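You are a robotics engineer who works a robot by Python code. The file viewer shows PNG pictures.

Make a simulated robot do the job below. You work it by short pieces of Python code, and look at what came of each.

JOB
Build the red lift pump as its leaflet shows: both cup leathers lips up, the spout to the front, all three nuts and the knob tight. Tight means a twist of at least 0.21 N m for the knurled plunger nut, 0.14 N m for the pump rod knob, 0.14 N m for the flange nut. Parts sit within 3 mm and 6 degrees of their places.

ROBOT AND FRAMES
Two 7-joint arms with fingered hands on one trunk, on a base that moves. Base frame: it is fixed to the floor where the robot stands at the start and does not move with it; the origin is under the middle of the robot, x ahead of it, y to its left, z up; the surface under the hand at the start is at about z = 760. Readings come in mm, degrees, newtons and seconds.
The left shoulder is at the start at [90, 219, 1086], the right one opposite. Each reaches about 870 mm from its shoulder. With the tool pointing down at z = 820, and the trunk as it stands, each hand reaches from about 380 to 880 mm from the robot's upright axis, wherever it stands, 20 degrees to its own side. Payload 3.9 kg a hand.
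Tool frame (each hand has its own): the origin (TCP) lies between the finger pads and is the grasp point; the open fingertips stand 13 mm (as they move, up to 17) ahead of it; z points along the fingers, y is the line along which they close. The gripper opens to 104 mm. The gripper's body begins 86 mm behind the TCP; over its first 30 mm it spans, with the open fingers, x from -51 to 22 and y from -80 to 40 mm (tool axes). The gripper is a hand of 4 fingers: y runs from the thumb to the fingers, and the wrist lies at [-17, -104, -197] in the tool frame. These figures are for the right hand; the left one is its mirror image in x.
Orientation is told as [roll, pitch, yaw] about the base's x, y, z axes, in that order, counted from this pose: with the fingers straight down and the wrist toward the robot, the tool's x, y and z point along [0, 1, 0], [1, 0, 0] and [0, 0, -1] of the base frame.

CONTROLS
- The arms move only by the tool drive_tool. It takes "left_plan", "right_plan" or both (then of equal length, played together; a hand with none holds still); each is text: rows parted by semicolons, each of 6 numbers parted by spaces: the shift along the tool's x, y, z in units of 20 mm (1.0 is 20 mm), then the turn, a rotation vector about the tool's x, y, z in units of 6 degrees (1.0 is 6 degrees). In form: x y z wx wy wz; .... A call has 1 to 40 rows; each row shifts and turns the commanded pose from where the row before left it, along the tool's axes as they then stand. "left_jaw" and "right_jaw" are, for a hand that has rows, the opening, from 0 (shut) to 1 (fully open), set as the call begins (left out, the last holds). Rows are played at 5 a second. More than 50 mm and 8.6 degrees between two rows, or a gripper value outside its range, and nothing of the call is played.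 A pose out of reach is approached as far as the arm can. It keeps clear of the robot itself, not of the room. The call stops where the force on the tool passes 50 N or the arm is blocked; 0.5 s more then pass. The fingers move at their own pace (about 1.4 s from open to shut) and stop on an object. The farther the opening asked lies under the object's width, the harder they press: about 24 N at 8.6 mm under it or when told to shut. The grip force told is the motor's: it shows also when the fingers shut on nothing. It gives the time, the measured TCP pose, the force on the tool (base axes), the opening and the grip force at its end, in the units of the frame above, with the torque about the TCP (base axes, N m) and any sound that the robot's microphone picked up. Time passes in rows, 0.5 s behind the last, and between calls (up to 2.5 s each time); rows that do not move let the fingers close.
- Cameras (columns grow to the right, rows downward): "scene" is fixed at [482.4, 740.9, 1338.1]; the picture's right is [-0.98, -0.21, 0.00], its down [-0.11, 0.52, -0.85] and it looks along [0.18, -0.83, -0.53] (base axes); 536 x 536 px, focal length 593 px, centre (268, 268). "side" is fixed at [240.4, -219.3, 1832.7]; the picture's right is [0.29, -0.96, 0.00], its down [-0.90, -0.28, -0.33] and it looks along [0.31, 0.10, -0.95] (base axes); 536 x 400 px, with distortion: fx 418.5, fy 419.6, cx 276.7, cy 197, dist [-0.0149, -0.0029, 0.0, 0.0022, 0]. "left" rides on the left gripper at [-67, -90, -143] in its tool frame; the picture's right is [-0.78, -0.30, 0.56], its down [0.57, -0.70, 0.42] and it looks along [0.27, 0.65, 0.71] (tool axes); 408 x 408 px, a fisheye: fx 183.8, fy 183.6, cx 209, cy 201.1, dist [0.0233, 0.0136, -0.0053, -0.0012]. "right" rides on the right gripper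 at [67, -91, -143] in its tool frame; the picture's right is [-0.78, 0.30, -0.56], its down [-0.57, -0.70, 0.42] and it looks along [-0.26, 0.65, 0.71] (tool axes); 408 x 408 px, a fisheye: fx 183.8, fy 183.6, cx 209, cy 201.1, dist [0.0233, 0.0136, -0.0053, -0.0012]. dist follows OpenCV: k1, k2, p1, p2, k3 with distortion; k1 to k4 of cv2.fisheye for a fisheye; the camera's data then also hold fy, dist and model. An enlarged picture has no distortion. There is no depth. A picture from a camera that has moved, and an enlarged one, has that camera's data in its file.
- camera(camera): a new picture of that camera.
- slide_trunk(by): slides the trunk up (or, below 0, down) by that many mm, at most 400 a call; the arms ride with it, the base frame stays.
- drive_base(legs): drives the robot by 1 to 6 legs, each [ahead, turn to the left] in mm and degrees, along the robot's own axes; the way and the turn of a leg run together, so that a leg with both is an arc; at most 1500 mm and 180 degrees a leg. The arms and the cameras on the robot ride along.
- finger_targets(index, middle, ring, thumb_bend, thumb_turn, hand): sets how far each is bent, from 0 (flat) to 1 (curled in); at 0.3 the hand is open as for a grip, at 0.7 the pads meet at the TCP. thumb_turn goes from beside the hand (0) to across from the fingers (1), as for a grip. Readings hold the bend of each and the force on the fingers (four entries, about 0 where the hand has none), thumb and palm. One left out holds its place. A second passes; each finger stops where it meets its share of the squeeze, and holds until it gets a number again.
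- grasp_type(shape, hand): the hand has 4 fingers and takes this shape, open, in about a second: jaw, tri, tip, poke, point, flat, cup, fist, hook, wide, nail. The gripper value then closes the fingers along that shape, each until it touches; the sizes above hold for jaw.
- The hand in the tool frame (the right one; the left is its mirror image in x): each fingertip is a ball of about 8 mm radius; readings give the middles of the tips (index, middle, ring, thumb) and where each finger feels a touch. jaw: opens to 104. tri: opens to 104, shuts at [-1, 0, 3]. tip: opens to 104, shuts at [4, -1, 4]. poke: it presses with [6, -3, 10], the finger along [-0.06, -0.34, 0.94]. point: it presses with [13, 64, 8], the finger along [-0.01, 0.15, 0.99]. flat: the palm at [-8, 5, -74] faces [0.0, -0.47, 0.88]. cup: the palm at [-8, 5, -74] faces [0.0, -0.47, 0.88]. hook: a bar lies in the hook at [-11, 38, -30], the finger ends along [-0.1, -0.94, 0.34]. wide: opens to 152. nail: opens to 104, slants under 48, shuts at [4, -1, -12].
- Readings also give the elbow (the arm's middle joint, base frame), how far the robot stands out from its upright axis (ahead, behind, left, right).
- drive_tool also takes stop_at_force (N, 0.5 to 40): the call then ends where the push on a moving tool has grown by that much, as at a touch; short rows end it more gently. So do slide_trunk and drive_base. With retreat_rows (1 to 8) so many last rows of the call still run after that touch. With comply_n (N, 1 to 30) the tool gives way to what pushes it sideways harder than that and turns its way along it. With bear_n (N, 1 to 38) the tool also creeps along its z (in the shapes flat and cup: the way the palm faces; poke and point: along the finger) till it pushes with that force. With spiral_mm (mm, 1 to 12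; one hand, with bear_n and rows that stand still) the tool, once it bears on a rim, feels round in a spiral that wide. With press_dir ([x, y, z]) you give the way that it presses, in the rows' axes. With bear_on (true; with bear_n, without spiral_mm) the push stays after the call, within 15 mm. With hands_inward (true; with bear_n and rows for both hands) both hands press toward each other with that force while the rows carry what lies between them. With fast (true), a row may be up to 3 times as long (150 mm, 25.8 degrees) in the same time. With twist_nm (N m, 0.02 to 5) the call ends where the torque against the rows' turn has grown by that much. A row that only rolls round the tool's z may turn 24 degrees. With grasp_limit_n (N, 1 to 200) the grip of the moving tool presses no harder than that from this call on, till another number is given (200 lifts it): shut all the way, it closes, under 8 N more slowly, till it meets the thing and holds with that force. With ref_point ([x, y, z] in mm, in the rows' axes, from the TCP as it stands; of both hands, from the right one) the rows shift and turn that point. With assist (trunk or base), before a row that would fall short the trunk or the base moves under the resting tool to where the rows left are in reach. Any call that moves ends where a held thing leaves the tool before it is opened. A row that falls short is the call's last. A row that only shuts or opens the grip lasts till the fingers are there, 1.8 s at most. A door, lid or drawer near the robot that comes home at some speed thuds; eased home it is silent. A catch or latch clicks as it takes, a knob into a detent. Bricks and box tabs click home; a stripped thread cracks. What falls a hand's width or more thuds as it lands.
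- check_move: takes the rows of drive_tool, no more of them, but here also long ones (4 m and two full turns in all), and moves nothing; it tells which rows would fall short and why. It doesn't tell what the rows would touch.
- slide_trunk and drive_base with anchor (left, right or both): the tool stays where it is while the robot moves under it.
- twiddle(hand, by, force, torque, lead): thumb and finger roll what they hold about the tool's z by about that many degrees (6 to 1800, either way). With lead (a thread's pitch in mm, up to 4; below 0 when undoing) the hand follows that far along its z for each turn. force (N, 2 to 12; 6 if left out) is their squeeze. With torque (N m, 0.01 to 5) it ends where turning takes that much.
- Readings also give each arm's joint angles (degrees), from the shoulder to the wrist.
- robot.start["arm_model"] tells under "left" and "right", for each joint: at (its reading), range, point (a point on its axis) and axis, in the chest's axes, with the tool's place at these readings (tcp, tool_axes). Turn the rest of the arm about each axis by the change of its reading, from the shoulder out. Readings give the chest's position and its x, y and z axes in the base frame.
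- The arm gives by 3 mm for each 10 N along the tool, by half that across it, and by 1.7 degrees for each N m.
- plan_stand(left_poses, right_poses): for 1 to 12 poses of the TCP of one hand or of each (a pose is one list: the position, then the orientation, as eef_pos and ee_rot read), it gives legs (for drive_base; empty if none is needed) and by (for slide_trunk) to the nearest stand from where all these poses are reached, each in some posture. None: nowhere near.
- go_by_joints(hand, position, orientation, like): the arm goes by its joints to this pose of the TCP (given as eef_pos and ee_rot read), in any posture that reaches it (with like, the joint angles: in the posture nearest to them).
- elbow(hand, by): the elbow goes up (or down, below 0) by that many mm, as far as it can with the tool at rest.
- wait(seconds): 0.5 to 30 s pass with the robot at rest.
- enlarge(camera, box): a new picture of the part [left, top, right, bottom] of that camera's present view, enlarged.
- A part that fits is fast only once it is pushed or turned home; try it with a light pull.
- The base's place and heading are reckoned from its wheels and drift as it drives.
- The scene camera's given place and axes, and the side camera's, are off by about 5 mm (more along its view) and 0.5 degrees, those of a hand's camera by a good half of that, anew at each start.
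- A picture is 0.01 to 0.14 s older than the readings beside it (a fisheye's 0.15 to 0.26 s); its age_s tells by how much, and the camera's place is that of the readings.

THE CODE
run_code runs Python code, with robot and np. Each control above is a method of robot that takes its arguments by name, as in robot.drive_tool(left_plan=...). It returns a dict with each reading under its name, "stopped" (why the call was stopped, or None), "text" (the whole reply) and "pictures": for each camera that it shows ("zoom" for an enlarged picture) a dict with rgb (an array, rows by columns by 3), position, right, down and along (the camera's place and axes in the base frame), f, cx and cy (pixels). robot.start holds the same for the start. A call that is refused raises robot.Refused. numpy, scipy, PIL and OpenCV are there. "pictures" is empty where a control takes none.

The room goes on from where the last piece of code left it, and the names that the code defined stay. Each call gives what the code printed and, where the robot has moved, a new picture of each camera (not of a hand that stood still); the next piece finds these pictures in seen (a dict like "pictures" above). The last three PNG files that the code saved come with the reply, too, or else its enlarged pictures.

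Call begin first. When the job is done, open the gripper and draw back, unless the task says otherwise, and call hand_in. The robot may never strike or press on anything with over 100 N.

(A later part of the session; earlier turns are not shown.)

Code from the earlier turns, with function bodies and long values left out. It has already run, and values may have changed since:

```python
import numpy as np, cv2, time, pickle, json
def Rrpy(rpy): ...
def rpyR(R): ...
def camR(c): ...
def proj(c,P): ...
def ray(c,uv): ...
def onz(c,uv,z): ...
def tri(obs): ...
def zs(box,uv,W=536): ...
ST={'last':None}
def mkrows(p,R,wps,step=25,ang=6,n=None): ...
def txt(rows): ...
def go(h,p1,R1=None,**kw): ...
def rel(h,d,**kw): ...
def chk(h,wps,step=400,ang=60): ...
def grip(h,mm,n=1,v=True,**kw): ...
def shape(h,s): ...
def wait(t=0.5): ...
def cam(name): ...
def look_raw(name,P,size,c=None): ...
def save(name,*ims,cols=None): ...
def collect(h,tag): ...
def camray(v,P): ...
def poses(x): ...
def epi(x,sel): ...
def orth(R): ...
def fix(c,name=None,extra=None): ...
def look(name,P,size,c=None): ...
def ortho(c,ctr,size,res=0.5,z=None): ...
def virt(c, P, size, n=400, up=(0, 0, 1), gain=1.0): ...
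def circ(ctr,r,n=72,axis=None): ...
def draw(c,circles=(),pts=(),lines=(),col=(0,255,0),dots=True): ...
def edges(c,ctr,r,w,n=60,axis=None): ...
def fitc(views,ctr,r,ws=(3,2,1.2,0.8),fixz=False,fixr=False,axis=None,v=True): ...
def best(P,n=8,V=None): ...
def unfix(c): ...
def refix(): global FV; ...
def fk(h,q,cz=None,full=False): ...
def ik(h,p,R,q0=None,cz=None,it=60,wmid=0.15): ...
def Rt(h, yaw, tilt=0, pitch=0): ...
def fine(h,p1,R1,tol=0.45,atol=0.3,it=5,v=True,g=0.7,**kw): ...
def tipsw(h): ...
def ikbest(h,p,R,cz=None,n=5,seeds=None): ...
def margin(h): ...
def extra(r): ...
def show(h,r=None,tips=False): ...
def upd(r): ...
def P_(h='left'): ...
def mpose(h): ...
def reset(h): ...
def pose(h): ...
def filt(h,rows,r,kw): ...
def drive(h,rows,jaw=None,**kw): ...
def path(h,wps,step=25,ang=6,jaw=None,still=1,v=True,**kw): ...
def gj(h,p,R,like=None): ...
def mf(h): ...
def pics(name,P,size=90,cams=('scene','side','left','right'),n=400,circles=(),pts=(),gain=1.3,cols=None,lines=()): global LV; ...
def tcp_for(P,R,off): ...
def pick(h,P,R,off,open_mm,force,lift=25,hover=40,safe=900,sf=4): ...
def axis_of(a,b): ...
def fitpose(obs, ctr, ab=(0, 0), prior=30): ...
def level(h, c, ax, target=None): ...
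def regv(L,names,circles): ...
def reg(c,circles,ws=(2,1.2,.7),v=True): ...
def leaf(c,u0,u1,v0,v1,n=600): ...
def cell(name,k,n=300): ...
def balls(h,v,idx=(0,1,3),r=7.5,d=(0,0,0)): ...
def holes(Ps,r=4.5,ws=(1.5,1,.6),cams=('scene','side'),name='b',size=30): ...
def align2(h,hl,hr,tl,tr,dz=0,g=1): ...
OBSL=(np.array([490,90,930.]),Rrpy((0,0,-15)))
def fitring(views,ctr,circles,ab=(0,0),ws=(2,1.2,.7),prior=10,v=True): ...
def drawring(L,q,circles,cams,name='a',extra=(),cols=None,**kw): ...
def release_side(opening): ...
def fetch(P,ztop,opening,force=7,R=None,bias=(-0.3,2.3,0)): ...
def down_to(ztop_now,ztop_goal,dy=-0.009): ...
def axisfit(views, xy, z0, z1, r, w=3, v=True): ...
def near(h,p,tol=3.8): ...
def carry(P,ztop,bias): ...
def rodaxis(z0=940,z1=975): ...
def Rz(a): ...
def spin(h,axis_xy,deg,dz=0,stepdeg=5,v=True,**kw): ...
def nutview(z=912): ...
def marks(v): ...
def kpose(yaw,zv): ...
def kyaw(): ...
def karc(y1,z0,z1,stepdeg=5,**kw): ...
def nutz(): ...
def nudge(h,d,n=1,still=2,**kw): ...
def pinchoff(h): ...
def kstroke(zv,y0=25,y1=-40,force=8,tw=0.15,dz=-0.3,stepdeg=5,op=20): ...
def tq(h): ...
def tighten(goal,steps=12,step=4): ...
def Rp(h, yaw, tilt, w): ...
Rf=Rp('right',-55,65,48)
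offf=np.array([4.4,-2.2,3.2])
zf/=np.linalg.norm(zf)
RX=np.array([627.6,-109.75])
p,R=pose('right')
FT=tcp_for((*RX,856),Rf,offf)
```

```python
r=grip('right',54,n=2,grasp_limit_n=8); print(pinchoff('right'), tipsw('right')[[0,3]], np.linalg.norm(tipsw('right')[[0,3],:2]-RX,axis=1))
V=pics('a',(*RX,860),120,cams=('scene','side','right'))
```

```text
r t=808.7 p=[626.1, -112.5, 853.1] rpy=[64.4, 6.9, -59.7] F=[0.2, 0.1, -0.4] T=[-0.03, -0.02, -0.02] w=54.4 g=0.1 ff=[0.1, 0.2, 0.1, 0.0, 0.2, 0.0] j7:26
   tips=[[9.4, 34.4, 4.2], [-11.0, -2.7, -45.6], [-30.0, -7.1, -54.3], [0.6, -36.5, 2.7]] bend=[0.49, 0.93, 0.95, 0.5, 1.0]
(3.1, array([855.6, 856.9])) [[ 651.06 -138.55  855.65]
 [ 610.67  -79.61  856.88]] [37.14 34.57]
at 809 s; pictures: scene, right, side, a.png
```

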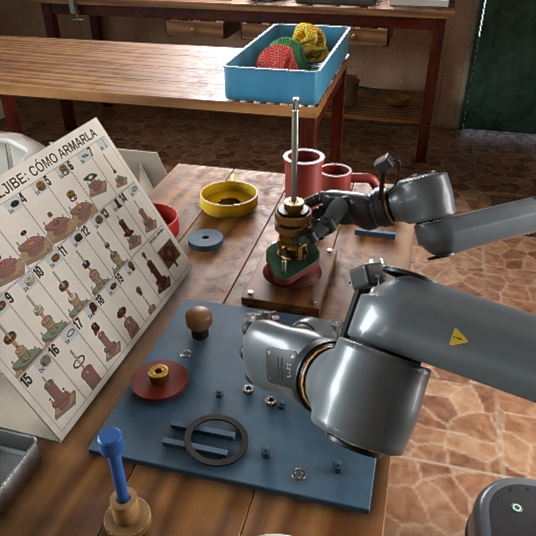

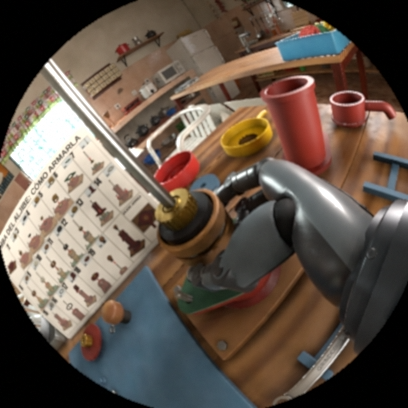

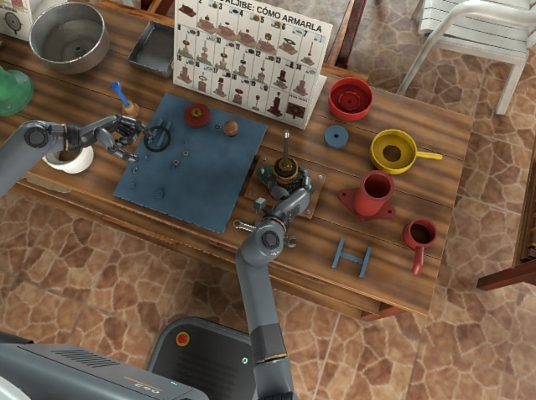

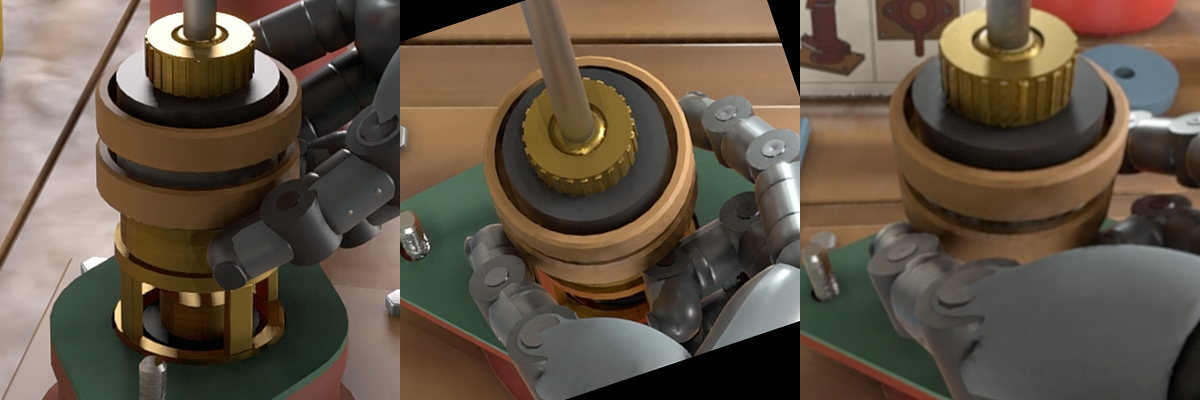

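```python
r=grip('right',36,n=4,grasp_limit_n=10); print(pinchoff('right'), tipsw('right')[[0,3]], np.linalg.norm(tipsw('right')[[0,3],:2]-RX,axis=1))
wait(2); show('right',tips=True); print(pinchoff('right'))
print(rodaxis(940,975),rodaxis(1020,1060))
V=pics('a',(*RX,860),120,cams=('scene','side','right'))
```

```text
r t=810.8 p=[626.0, -112.2, 852.7] rpy=[64.5, 7.0, -59.6] F=[0.7, 2.2, 0.0] T=[0.05, 0.03, 0.0] w=41.0 g=9.7 ff=[9.0, 0.1, 0.0, 0.0, 10.0, 0.1] j7:26
   tips=[[8.3, 25.8, 3.9], [-11.4, -2.8, -56.9], [-31.1, -5.0, -64.5], [-0.6, -31.1, 2.9]] bend=[0.56, 1.0, 1.0, 0.53, 1.0]
(2.7, array([855.8, 855.1])) [[ 646.06 -131.46  855.82]
 [ 613.01  -84.29  855.07]] [28.5  29.34]
r t=812.8 p=[625.9, -112.4, 852.6] rpy=[64.4, 6.9, -59.7] F=[0.4, 2.4, 0.7] T=[0.0, -0.01, 0.0] w=41.0 g=10.8 ff=[8.9, 0.0, 0.0, 0.0, 10.0, 0.0] j7:26
   tips=[[8.3, 25.8, 3.9], [-10.1, -2.0, -57.5], [-30.6, -4.1, -65.2], [-0.6, -31.1, 2.9]] bend=[0.56, 1.0, 1.0, 0.53, 1.0]
(2.7, array([855.8, 855.1]))
axis [ 627.5  -110.66] [0.25 0.85]
axis [ 627.45 -110.99] [0.35 1.15]
[ 627.5  -110.66] [ 627.45 -110.99]
at 813 s; pictures: scene, right, side, a.png
```

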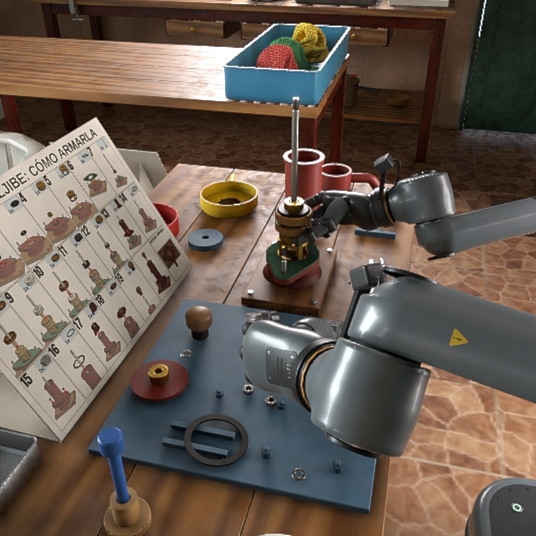

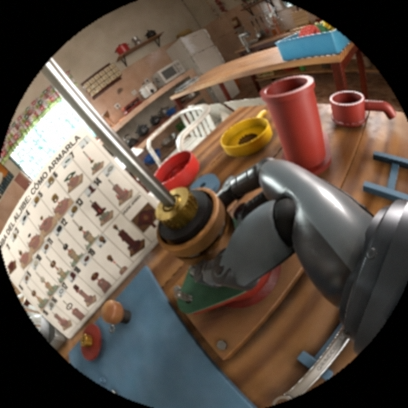

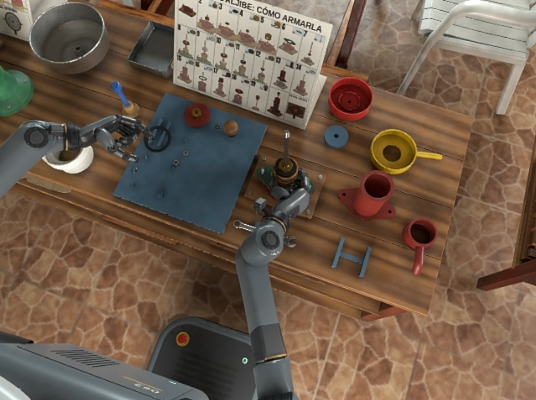

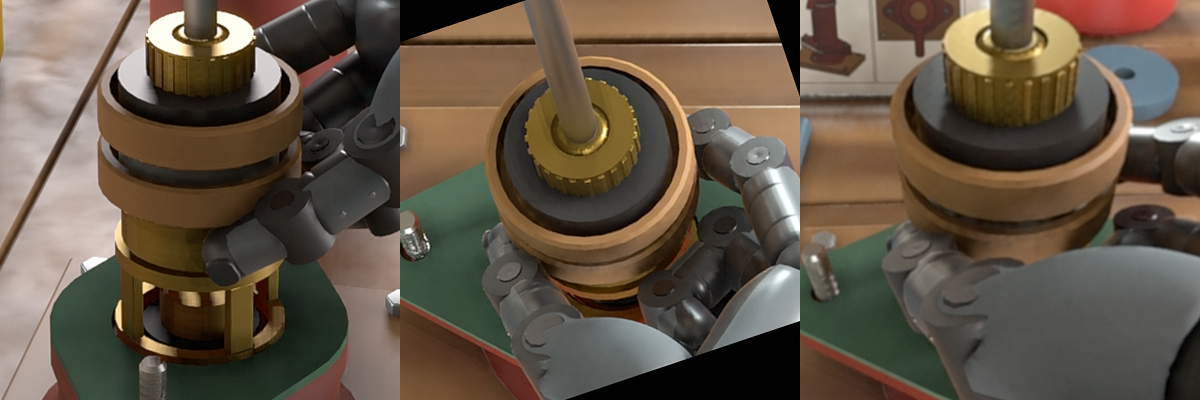

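```python
RX=np.array([627.55,-110.6]); AXr=RX.copy()
offk=np.array([-4.2,-1.3,3.4])
def kp(yaw,beyond=3,z=910.5,tilt=62):
    R=Rp('left',yaw,tilt,32); zf_=R[:,2].copy(); zf_[2]=0; zf_/=np.linalg.norm(zf_)
    return tcp_for(np.r_[RX,z]+zf_*beyond,R,offk),R
print(chk('left',[kp(-5,-120,980),kp(-5,-50,925),kp(-5),kp(-20),kp(-35)]))
path('left',[kp(-5,-130,980),kp(-5,-55,925)],step=20,stop_at_force=4)
print(ST['last']['left_joint angles'],ST['last']['left_elbow']); show('left',tips=True); show('right')
V=pics('a',(*RX,900),160,cams=('scene','side','left','right'))
```

```text
every row is in reach
left fingertips at the last pose, as now bent (base frame): [[654.0, -131.0, 911.0], [649.0, -68.0, 922.0], [652.0, -51.0, 910.0], [598.0, -95.0, 912.0]]
l t=826.1 p=[630.8, -49.6, 923.0] rpy=[-61.3, 8.9, 1.9] F=[0.0, 0.3, -1.4] T=[0.01, 0.02, -0.01] w=49.5 g=0.0 ff=[0.1, 0.0, 0.0, 0.0, 0.1, 0.0] j4:50
[32.2, 30.7, -45.8, 93.8, 45.9, -31.7, 77.5] [251.2, 333.4, 1018.2]
l t=826.1 p=[630.8, -49.6, 923.0] rpy=[-61.3, 8.9, 1.9] F=[0.0, 0.3, -1.4] T=[0.01, 0.02, -0.01] w=49.5 g=0.0 ff=[0.1, 0.0, 0.0, 0.0, 0.1, 0.0] j4:50
   tips=[[-9.4, 30.9, 4.2], [11.5, -2.8, -45.9], [29.4, -7.0, -54.4], [-0.5, -34.2, 2.6]] bend=[0.51, 0.93, 0.95, 0.51, 1.0]
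r t=826.1 p=[627.0, -112.7, 854.2] rpy=[64.4, 6.9, -59.7] F=[0.6, 0.6, -0.5] T=[0.06, 0.05, 0.0] w=40.8 g=10.2 ff=[9.3, 0.1, 0.0, 0.1, 9.8, 0.0] j7:26
at 826 s; pictures: scene, left, side, a.png
```

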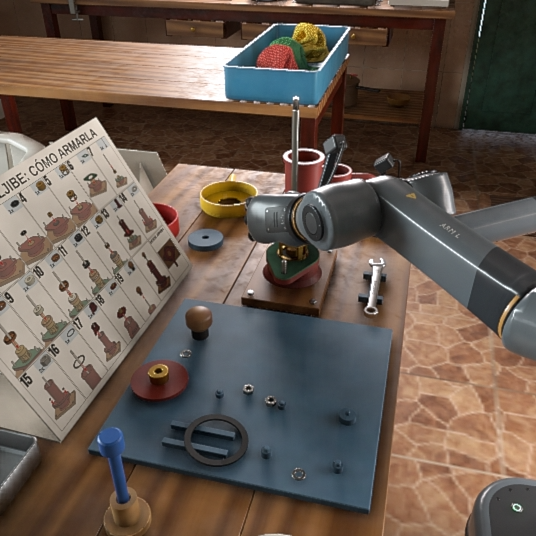

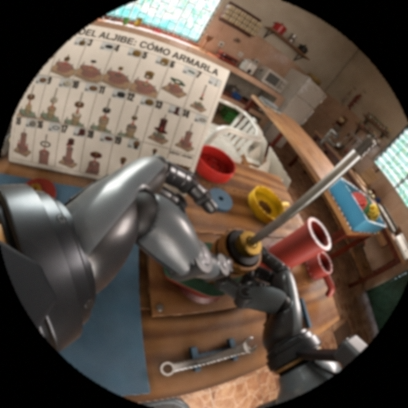

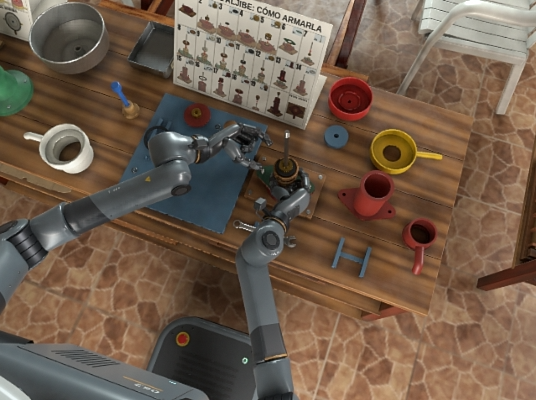

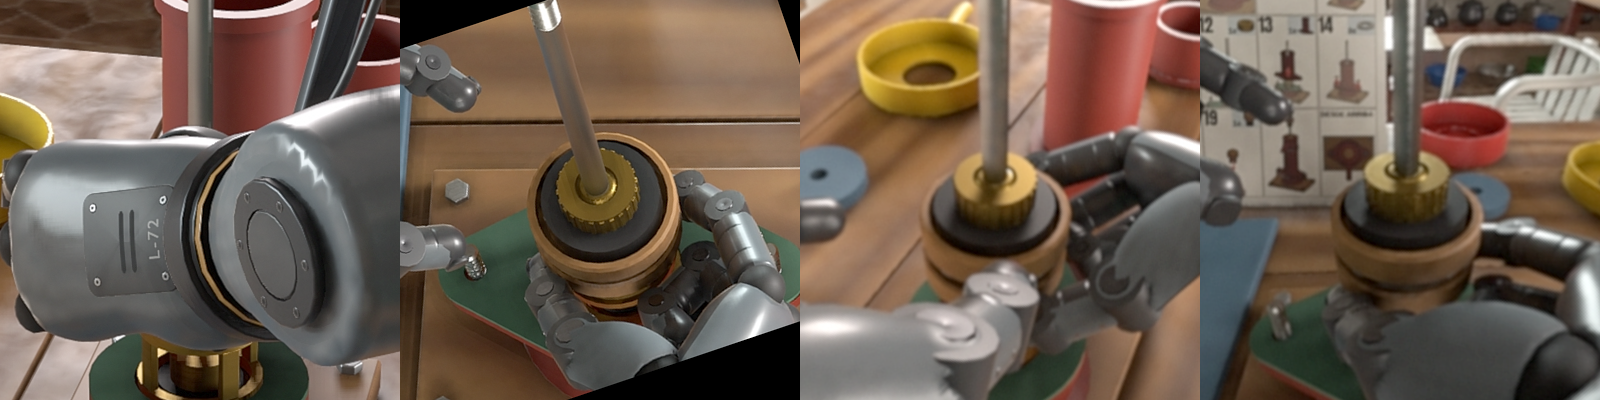

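```python
path('left',[kp(-5,-25,915),kp(-5,3,911)],step=6,stop_at_force=2)
show('left',tips=True); show('right'); print(pinchoff('left'),np.linalg.norm(tipsw('left')[[0,3],:2]-RX,axis=1))
V=pics('a',(*RX,905),110,cams=('side','left','right'))
```

```text
l t=829.0 p=[627.9, -109.3, 910.0] rpy=[-60.8, 8.6, 1.7] F=[0.2, -1.1, -0.7] T=[-0.02, 0.01, 0.04] w=49.5 g=0.0 ff=[0.0, 0.0, 0.0, 0.0, 0.0, 0.1] j2:44
l t=829.0 p=[627.9, -109.3, 910.0] rpy=[-60.8, 8.6, 1.7] F=[0.2, -1.1, -0.7] T=[-0.02, 0.01, 0.04] w=49.5 g=0.0 ff=[0.0, 0.0, 0.0, 0.0, 0.0, 0.1] j2:44
   tips=[[-9.4, 30.9, 4.2], [11.5, -2.8, -45.9], [29.4, -7.0, -54.4], [-0.5, -34.2, 2.6]] bend=[0.51, 0.93, 0.95, 0.51, 1.0]
r t=829.0 p=[627.0, -112.7, 854.2] rpy=[64.4, 6.9, -59.7] F=[0.7, 1.1, -0.2] T=[0.08, 0.0, -0.03] w=40.8 g=10.5 ff=[9.5, 0.0, 0.1, 0.0, 9.9, 0.1] j7:26
(-3.7, array([910.8, 913.6])) [32.72 33.36]
at 829 s; pictures: scene, left, side, a.png
```

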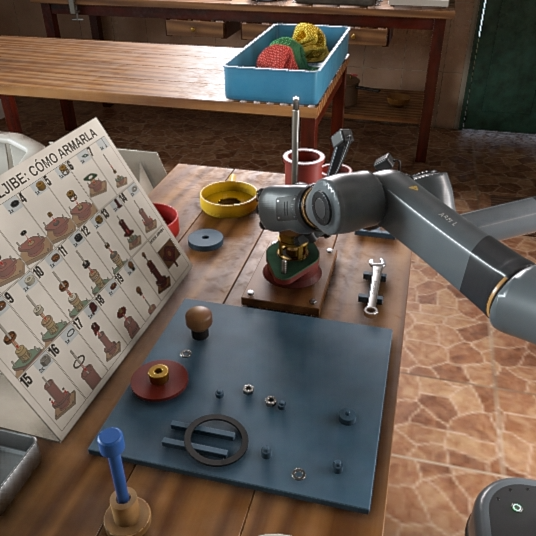

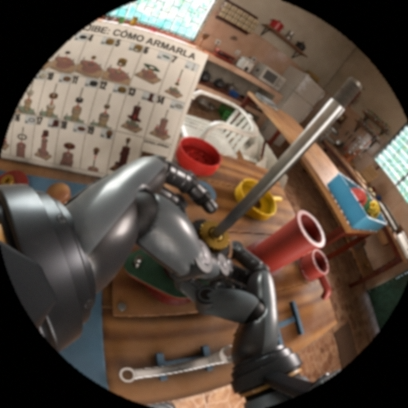

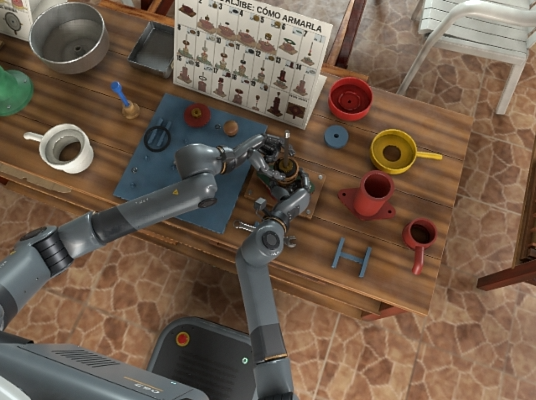

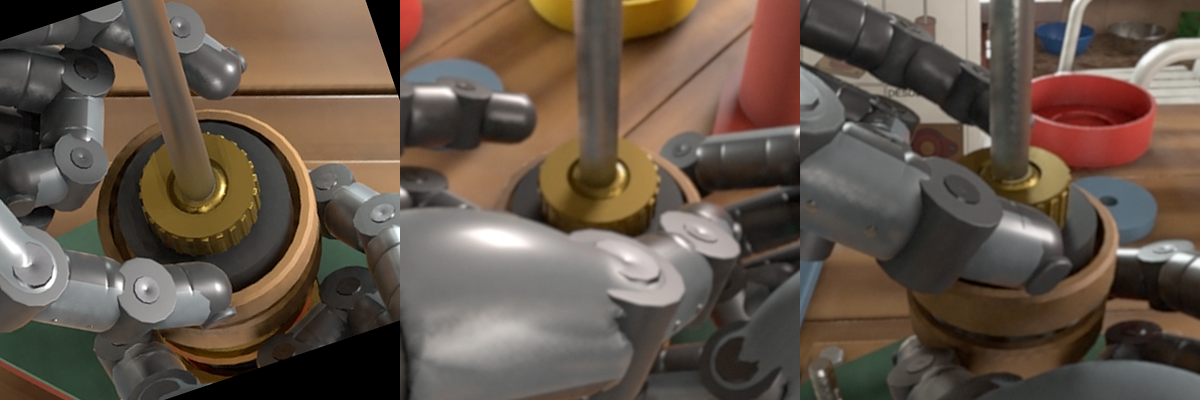

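```python
grip('left',37,n=2,grasp_limit_n=8)
p,R=kp(-5,3,909.3); go('left',p,R,step=2,stop_at_force=1.5)
show('left',tips=True); show('right'); print(pinchoff('left'),np.linalg.norm(tipsw('left')[[0,3],:2]-RX,axis=1))
V=pics('a',(*RX,905),90,cams=('side','left','right'))
```

```text
l t=830.3 p=[627.8, -109.0, 910.1] rpy=[-60.8, 8.7, 1.7] F=[-0.4, -0.6, -0.4] T=[0.02, 0.0, 0.01] w=37.4 g=0.1 ff=[0.1, 0.1, 0.1, 0.1, 0.1, 0.1] j2:44
   tips=[[-8.9, 24.7, 3.6], [11.5, -2.8, -45.9], [29.4, -7.0, -54.4], [0.8, -26.5, 3.0]] bend=[0.57, 0.93, 0.95, 0.56, 1.0]
l t=831.4 p=[628.8, -109.0, 907.8] rpy=[-60.9, 8.6, 1.8] F=[-0.7, 0.1, 0.5] T=[-0.02, 0.02, -0.02] w=37.7 g=0.2 ff=[0.1, 0.0, 0.1, 0.0, 0.1, 0.0] j2:44
l t=831.4 p=[628.8, -109.0, 907.8] rpy=[-60.9, 8.6, 1.8] F=[-0.7, 0.1, 0.5] T=[-0.02, 0.02, -0.02] w=37.7 g=0.2 ff=[0.1, 0.0, 0.1, 0.0, 0.1, 0.0] j2:44
   tips=[[-8.9, 24.7, 3.6], [11.5, -2.8, -45.9], [29.4, -7.0, -54.4], [0.8, -26.5, 3.0]] bend=[0.56, 0.93, 0.95, 0.56, 1.0]
r t=831.4 p=[627.0, -112.7, 854.2] rpy=[64.4, 6.9, -59.7] F=[-0.2, 1.5, -0.4] T=[0.08, 0.03, 0.03] w=40.8 g=10.3 ff=[9.4, 0.0, 0.0, 0.0, 9.8, 0.0] j7:26
(-2.9, array([909.6, 909.2])) [26.82 25.62]
at 831 s; pictures: scene, left, side, a.png
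```

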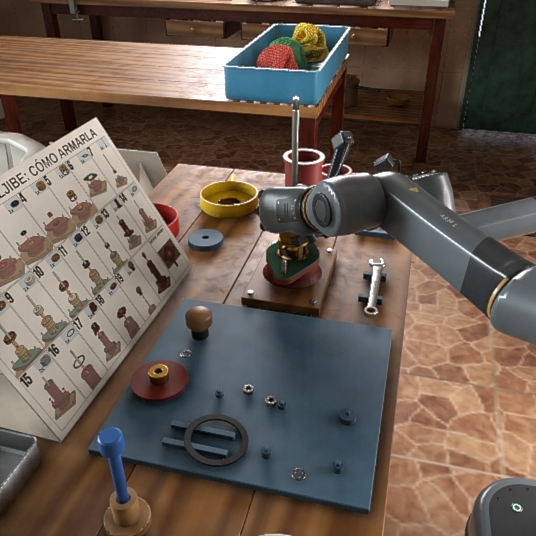

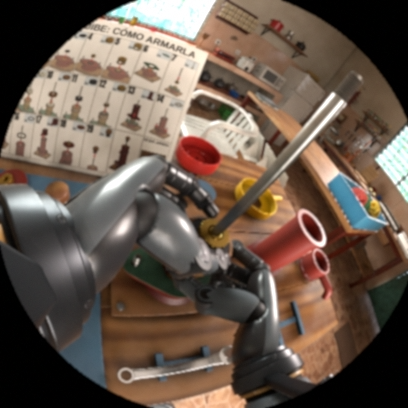

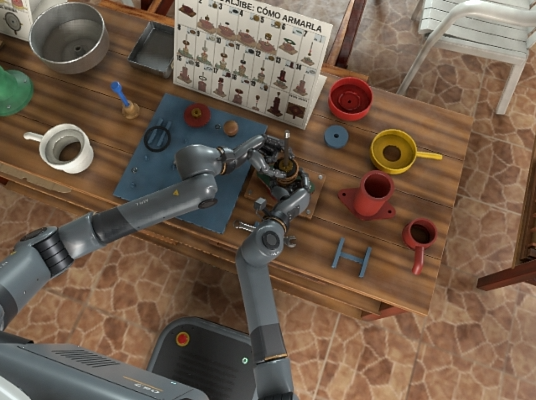

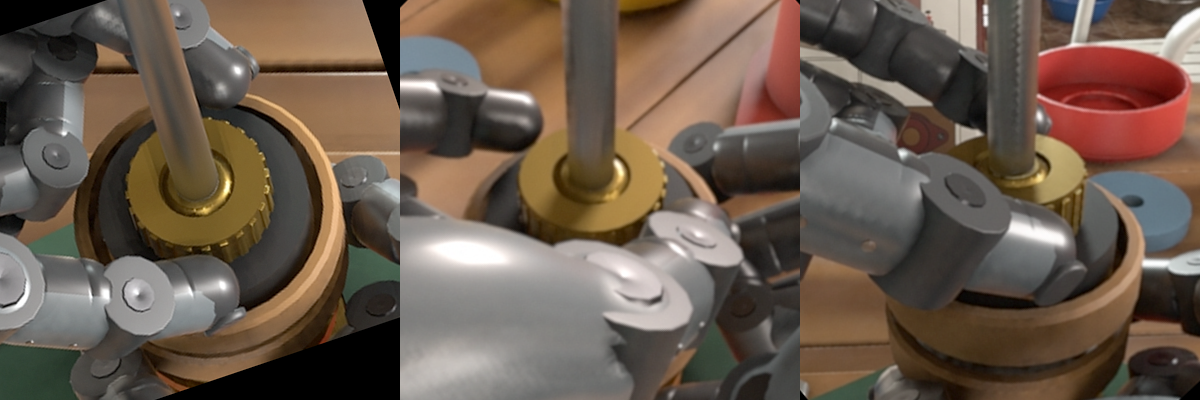

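```python
nudge('left',(-0.7,0,0))
grip('left',18,n=4,grasp_limit_n=12)
wait(1); show('left',tips=True); show('right'); print(pinchoff('left'),np.linalg.norm(tipsw('left')[[0,3],:2]-RX,axis=1), pinchoff('right'), mf('left'), tq('left'), tq('right'))
V=pics('a',(*RX,905),90,cams=('side','left','right'))
```

```text
l t=833.9 p=[626.8, -109.2, 906.1] rpy=[-60.9, 8.7, 1.8] F=[0.0, -2.9, 2.1] T=[0.02, 0.05, 0.0] w=25.3 g=12.0 ff=[10.1, 0.1, 0.0, 0.1, 10.4, 0.1] j2:44
   tips=[[-7.6, 18.2, 4.0], [10.4, -3.5, -56.2], [30.8, -5.4, -62.6], [0.3, -20.7, 3.6]] bend=[0.62, 1.0, 1.0, 0.6, 1.0]
l t=834.9 p=[626.8, -109.1, 906.1] rpy=[-60.9, 8.7, 1.8] F=[-0.2, -1.9, 1.0] T=[-0.01, 0.07, -0.02] w=25.3 g=11.9 ff=[10.1, 0.0, 0.1, 0.0, 10.5, 0.0] j2:44
   tips=[[-7.6, 18.2, 4.0], [11.3, -2.1, -56.3], [29.1, -5.7, -63.7], [0.3, -20.7, 3.6]] bend=[0.62, 1.0, 1.0, 0.6, 1.0]
r t=834.9 p=[627.0, -112.7, 854.3] rpy=[64.5, 6.9, -59.6] F=[1.0, 0.9, 0.2] T=[-0.01, -0.02, 0.0] w=40.6 g=9.9 ff=[9.2, 0.0, 0.1, 0.0, 10.1, 0.0] j7:26
(-3.3, array([908.9, 908.1])) [19.52 20.72] (3.3, array([855.8, 854.5])) [-0.32, -1.98, 1.45] -0.018 0.001
at 835 s; pictures: scene, left, side, a.png
```

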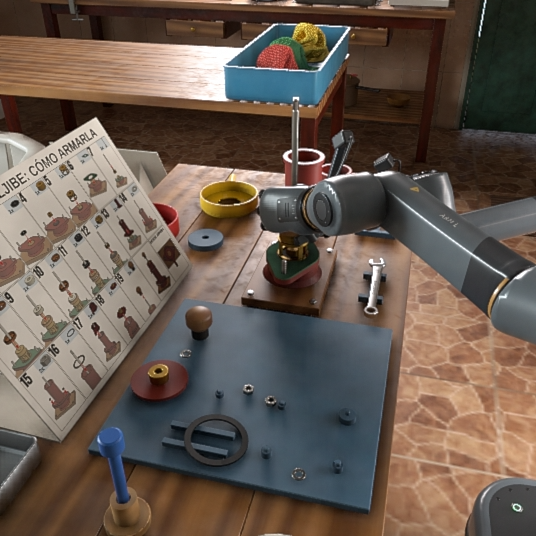

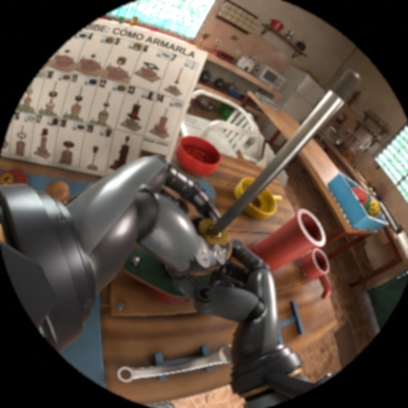

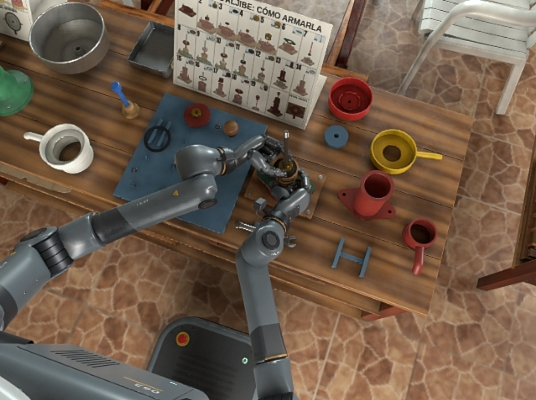

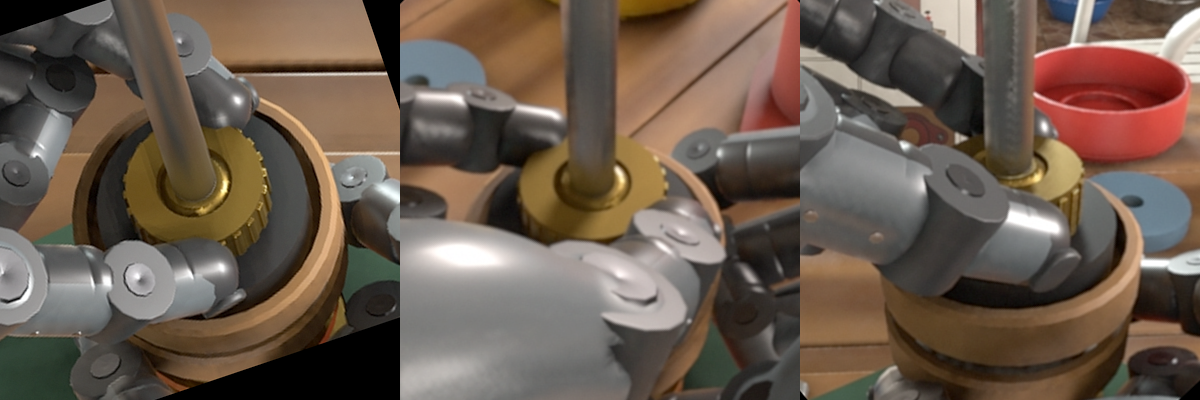

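```python
nudge('left',(0,-0.5,0))
def lyaw():
    t=tipsw('left'); d=t[0]-t[3]; return np.degrees(np.arctan2(d[1],d[0]))
def tighten(goal,steps=8,step=3):
    for i in range(steps):
        r=spin('left',AXr,-step,dz=-0.012,v=False,still=3)
        t=tq('left'); print(f"yaw={lyaw():.0f} T={t} TR={tq('right')} F={mf('left')} wL={r['left_gripper_width']} {r['left_finger forces'][0::4]} {pinchoff('left')} wR={r['right_gripper_width']} {r['right_finger forces'][0::4]} {pinchoff('right')} FR={r['right_contact_force']} {margin('left')}")
        if r['stopped'] or t>=goal or np.linalg.norm(mf('left'))>6 or np.linalg.norm(r['right_contact_force'])>6 or r['left_finger forces'][0]<5 or r['right_finger forces'][0]<5: break
tighten(0.28,6,3)
V=pics('a',(*RX,905),90,cams=('side','left','right'))
```

```text
yaw=-8 T=0.032 TR=-0.011 F=[-0.47, -1.82, 0.93] wL=25.0 [9.8, 10.6] (-3.7, array([908.5, 908.3])) wR=40.8 [9.1, 10.2] (3.3, array([855.8, 854.5])) FR=[0.0, 1.5, 0.3] j2:46
yaw=-11 T=0.021 TR=-0.04 F=[-0.34, -1.81, 1.25] wL=24.4 [10.1, 10.5] (-3.7, array([908.4, 908.1])) wR=40.8 [9.3, 10.0] (3.3, array([855.8, 854.5])) FR=[0.2, 1.2, -0.5] j2:48
yaw=-14 T=0.061 TR=-0.03 F=[-0.6, -1.81, 0.58] wL=24.7 [10.2, 10.6] (-3.7, array([908.2, 908. ])) wR=40.6 [9.1, 10.1] (3.3, array([855.8, 854.5])) FR=[0.5, 1.3, 0.6] j2:49
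yaw=-17 T=0.052 TR=-0.02 F=[-0.57, -2.55, 2.58] wL=21.5 [7.9, 8.1] (-3.5, array([910.5, 907.4])) wR=40.0 [8.9, 10.3] (2.8, array([855.8, 853.8])) FR=[0.7, 2.3, -0.3] j2:50
yaw=-23 T=-0.072 TR=-0.07 F=[-0.71, -2.42, 2.89] wL=18.2 [0.4, 0.4] (-4.7, array([908.5, 908.4])) wR=40.5 [10.1, 7.6] (2.8, array([856.8, 854.3])) FR=[0.7, 1.8, -0.6] j2:51
at 842 s; pictures: scene, left, side, a.png
```

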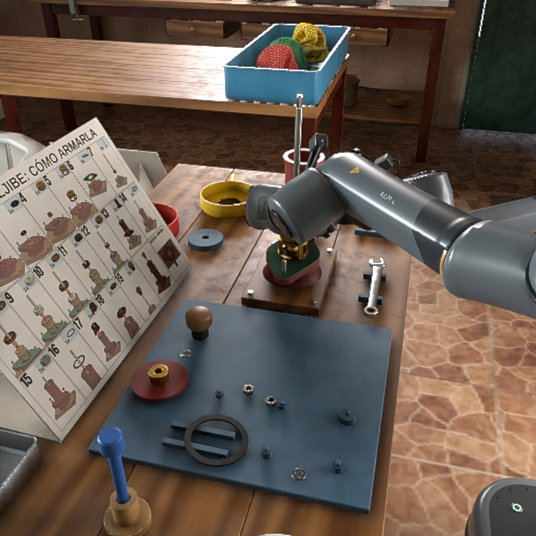

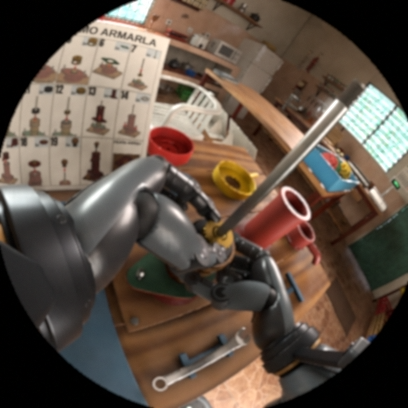

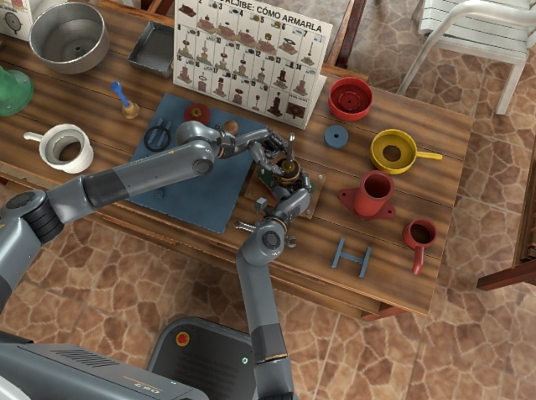

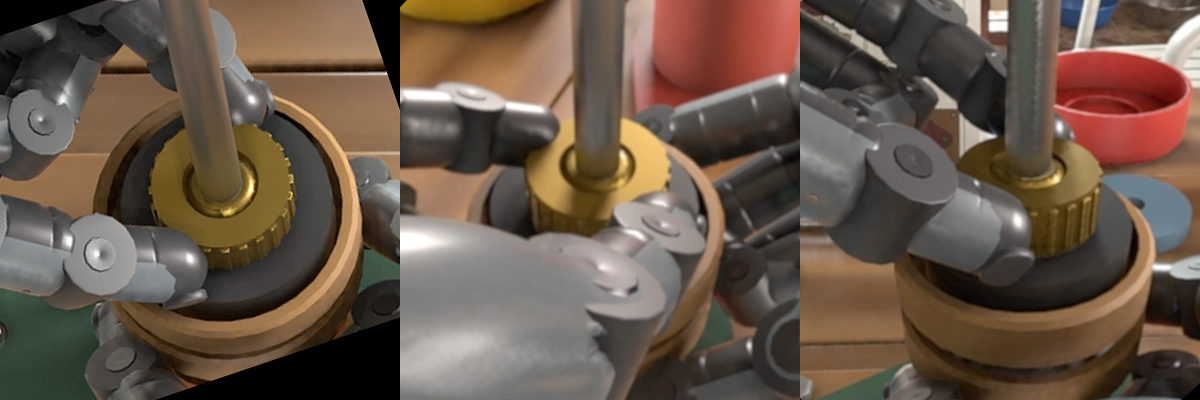

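```python
r=wait(1); print(r['text'])
V=pics('a',(*RX,890),170,cams=('scene','side','left','right'),n=500,cols=2)
```

```text
clock: 842.6
left_eef_pos: [629.9, -108.0, 907.1]
left_ee_rot: [-60.7, 8.7, -13.1]
left_contact_force: [-0.7, 2.0, 4.3]
left_mean force: [0.6, 3.46, 4.39]
left_torque: [-0.03, 0.02, -0.01]
left_gripper_width: 20.5
left_finger_force: 6.3
left_shape: tip
left_bend: [0.61, 0.98, 1.0, 0.61, 1.0]
left_finger forces: [0.0, 0.0, 0.0, 0.0, 0.0, 0.0]
left_fingertips: [[-8.8, 19.2, 5.0], [10.8, -3.1, -53.3], [29.7, -6.6, -61.3], [0.9, -23.4, 3.9]]
left_joint angles: [47.2, 28.0, -55.3, 79.6, 80.4, -29.0, 48.9]
left_elbow: [310.0, 303.6, 1064.4]
right_eef_pos: [626.3, -113.0, 852.5]
right_ee_rot: [64.5, 7.1, -59.8]
right_contact_force: [-0.6, -2.3, -2.1]
right_mean force: [-0.66, -2.45, -1.12]
right_torque: [0.17, -0.04, -0.02]
right_gripper_width: 39.6
right_finger_force: 10.0
right_shape: tip
right_bend: [0.56, 1.0, 1.0, 0.54, 1.0]
right_finger forces: [2.9, 0.0, 0.0, 0.1, 3.5, 0.0]
right_fingertips: [[9.2, 25.5, 4.0], [-10.1, -2.0, -57.5], [-30.6, -4.1, -65.2], [-3.1, -26.6, 2.6]]
right_touch: [[7.8, 23.0, 3.1], -, -, [-2.7, -22.5, 2.1]]
right_joint angles: [1.5, 10.6, -30.0, 89.6, -47.0, -41.0, 146.7]
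right_elbow: [102.6, -261.5, 936.9]
trunk travel left (down, up): [-677.0, 263.0]
robot x, y, heading: [-0.8, -0.2, -0.1]
stands out: [695.0, 235.0, 382.0, 332.0]
chest position: [0.6, -0.3, 1224.7]
chest axes: [[1.0, 0.0, -0.0007], [0.0, 1.0, -0.0001], [0.0007, 0.0001, 1.0]]
at 843 s; pictures: scene, side, a.png
```

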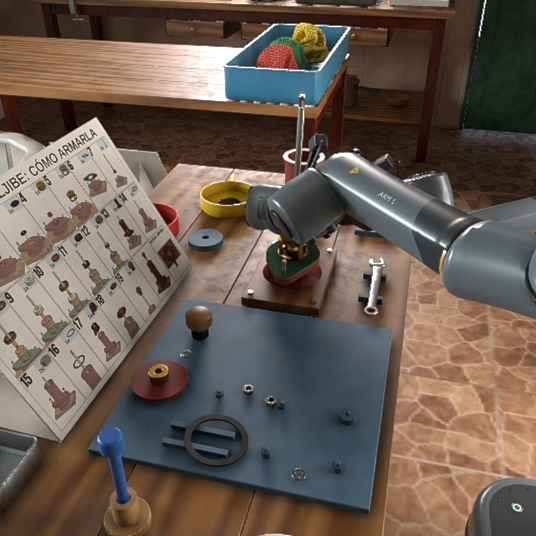

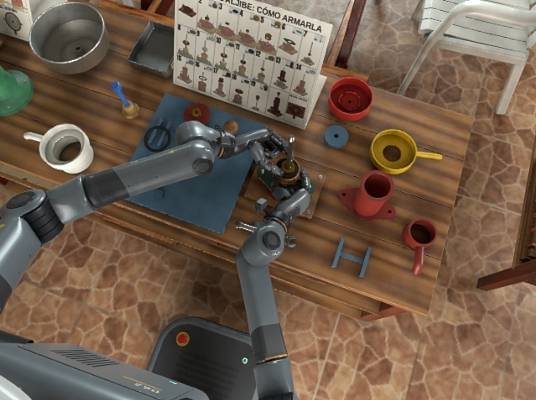

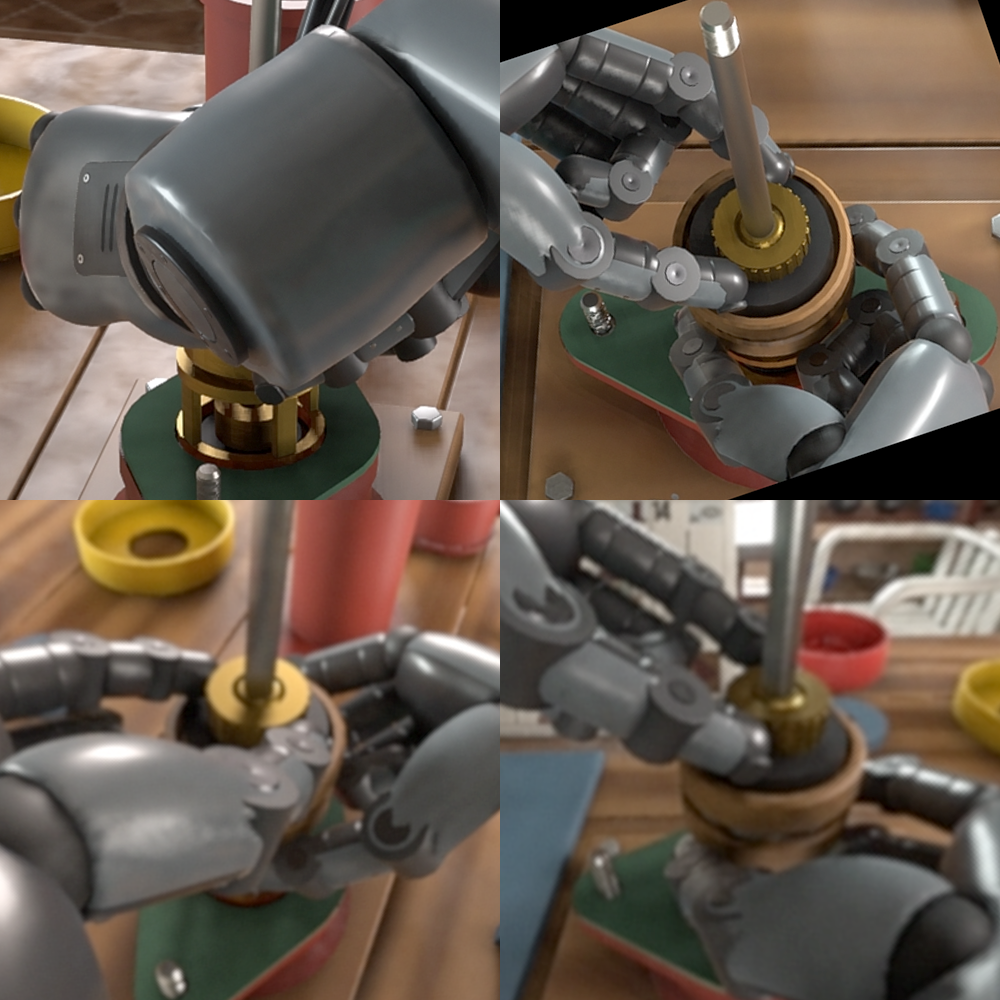

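```python
for w in (27,34,42):
    grip('left',w,n=2,v=False); show('left'); show('right')
V=pics('a',(*RX,890),170,cams=('scene','side','left','right'),n=400)
```

```text
l t=844.2 p=[630.7, -105.1, 907.5] rpy=[-60.6, 8.6, -13.1] F=[0.8, 2.7, 2.7] T=[0.0, 0.04, -0.04] w=26.8 g=0.1 ff=[0.0, 0.0, 0.0, 0.1, 0.0, 0.0] j2:51
r t=844.2 p=[626.7, -112.9, 852.7] rpy=[64.6, 7.1, -59.7] F=[-0.3, -3.2, -2.9] T=[0.15, -0.07, 0.01] w=38.3 g=6.5 ff=[2.5, 0.1, 0.1, 0.1, 2.7, 0.0] j7:25
l t=845.5 p=[628.6, -107.1, 909.4] rpy=[-60.7, 8.6, -13.2] F=[0.1, 0.6, 0.4] T=[0.03, 0.01, 0.01] w=31.9 g=0.1 ff=[0.0, 0.0, 0.0, 0.1, 0.0, 0.0] j2:51
r t=845.5 p=[627.5, -113.3, 853.5] rpy=[64.4, 7.0, -59.7] F=[0.3, 0.3, -0.3] T=[-0.02, 0.03, 0.06] w=37.6 g=2.6 ff=[3.6, 0.0, 0.0, 0.1, 3.6, 0.0] j7:26
l t=846.8 p=[628.3, -107.1, 909.6] rpy=[-60.7, 8.6, -13.2] F=[0.5, -0.2, -0.4] T=[0.02, -0.03, 0.02] w=39.1 g=0.0 ff=[0.0, 0.0, 0.1, 0.0, 0.1, 0.1] j2:51
r t=846.8 p=[627.1, -113.6, 853.9] rpy=[64.4, 7.0, -59.8] F=[0.4, 0.4, -0.2] T=[0.02, 0.0, -0.05] w=34.5 g=1.4 ff=[2.8, 0.6, 0.0, 0.0, 2.5, 0.1] j7:26
at 847 s; pictures: scene, right, left, side, a.png
```

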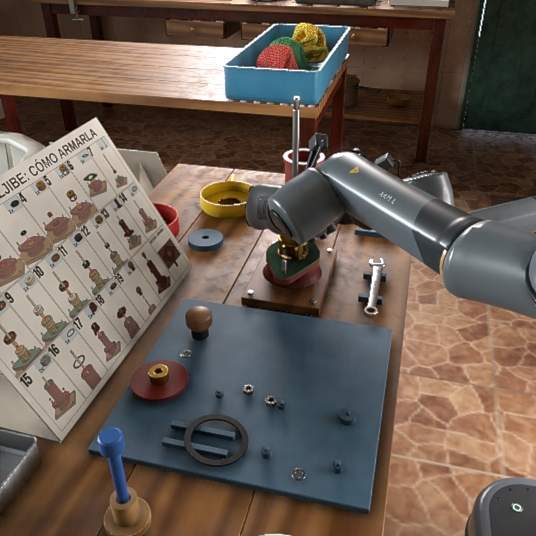

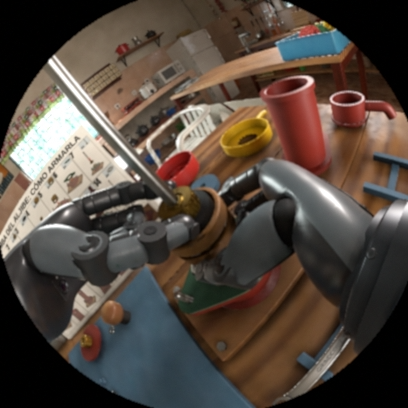

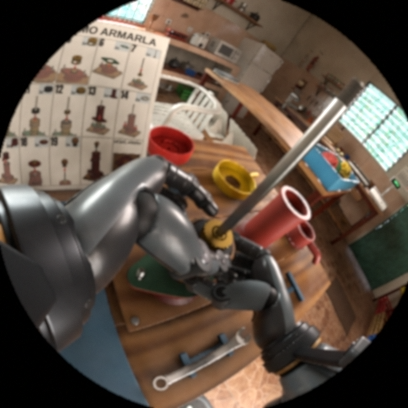

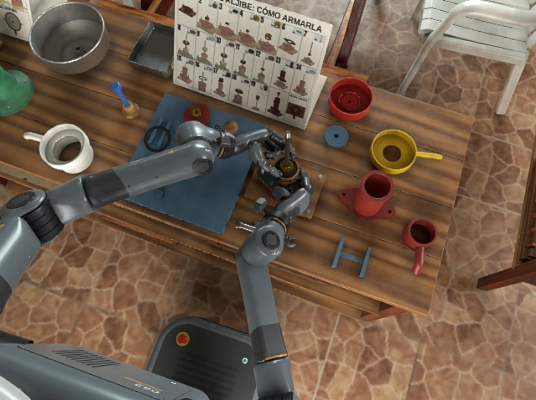

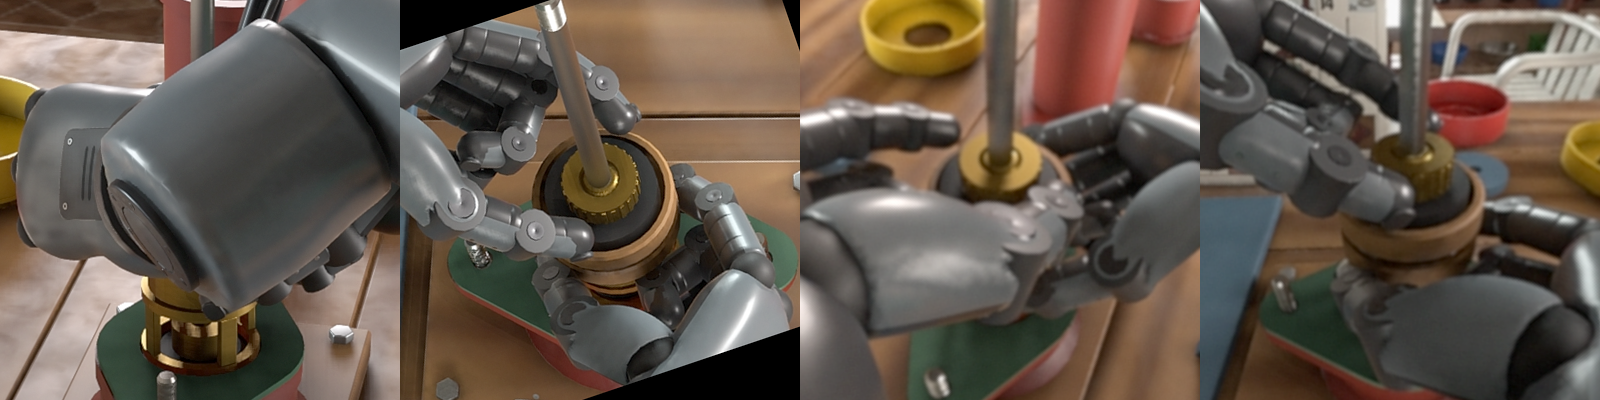

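```python
grip('right',46,n=2); grip('right',66,n=2,v=False); grip('left',50,n=2,v=False)
reset('left'); reset('right')
path('left',[kp(-20,-25,918),kp(-15,-70,935),kp(-5,-150,960)],step=12,stop_at_force=4)
p,R=pose('left'); path('left',[((560,230,930),R)],step=25,v=False)
print(rodaxis(940,975),rodaxis(1020,1060))
V=pics('a',(*RX,870),130,cams=('scene','side','right'),n=450)
```

```text
r t=848.1 p=[626.4, -113.6, 854.3] rpy=[64.5, 7.0, -59.7] F=[-0.1, -0.3, -0.1] T=[0.05, -0.02, -0.06] w=44.0 g=0.0 ff=[0.0, 0.4, 0.0, 0.0, 0.0, 0.0] j7:26
   tips=[[9.1, 30.7, 5.4], [-11.2, -3.0, -50.3], [-30.1, -6.3, -58.0], [-1.8, -33.1, 2.8]] bend=[0.52, 0.96, 0.98, 0.52, 1.0]
l t=857.2 p=[636.1, 42.5, 952.8] rpy=[-61.2, 8.7, 1.6] F=[1.1, 0.0, 0.4] T=[0.01, 0.01, 0.02] w=48.1 g=0.0 ff=[0.0, 0.0, 0.0, 0.0, 0.1, 0.0] j4:44
axis [ 628.03 -113.17] [-0.05  2.6 ]
axis [ 628.02 -113.43] [-0.    2.85]
[ 628.03 -113.17] [ 628.02 -113.43]
at 860 s; pictures: scene, right, left, side, a.png
```

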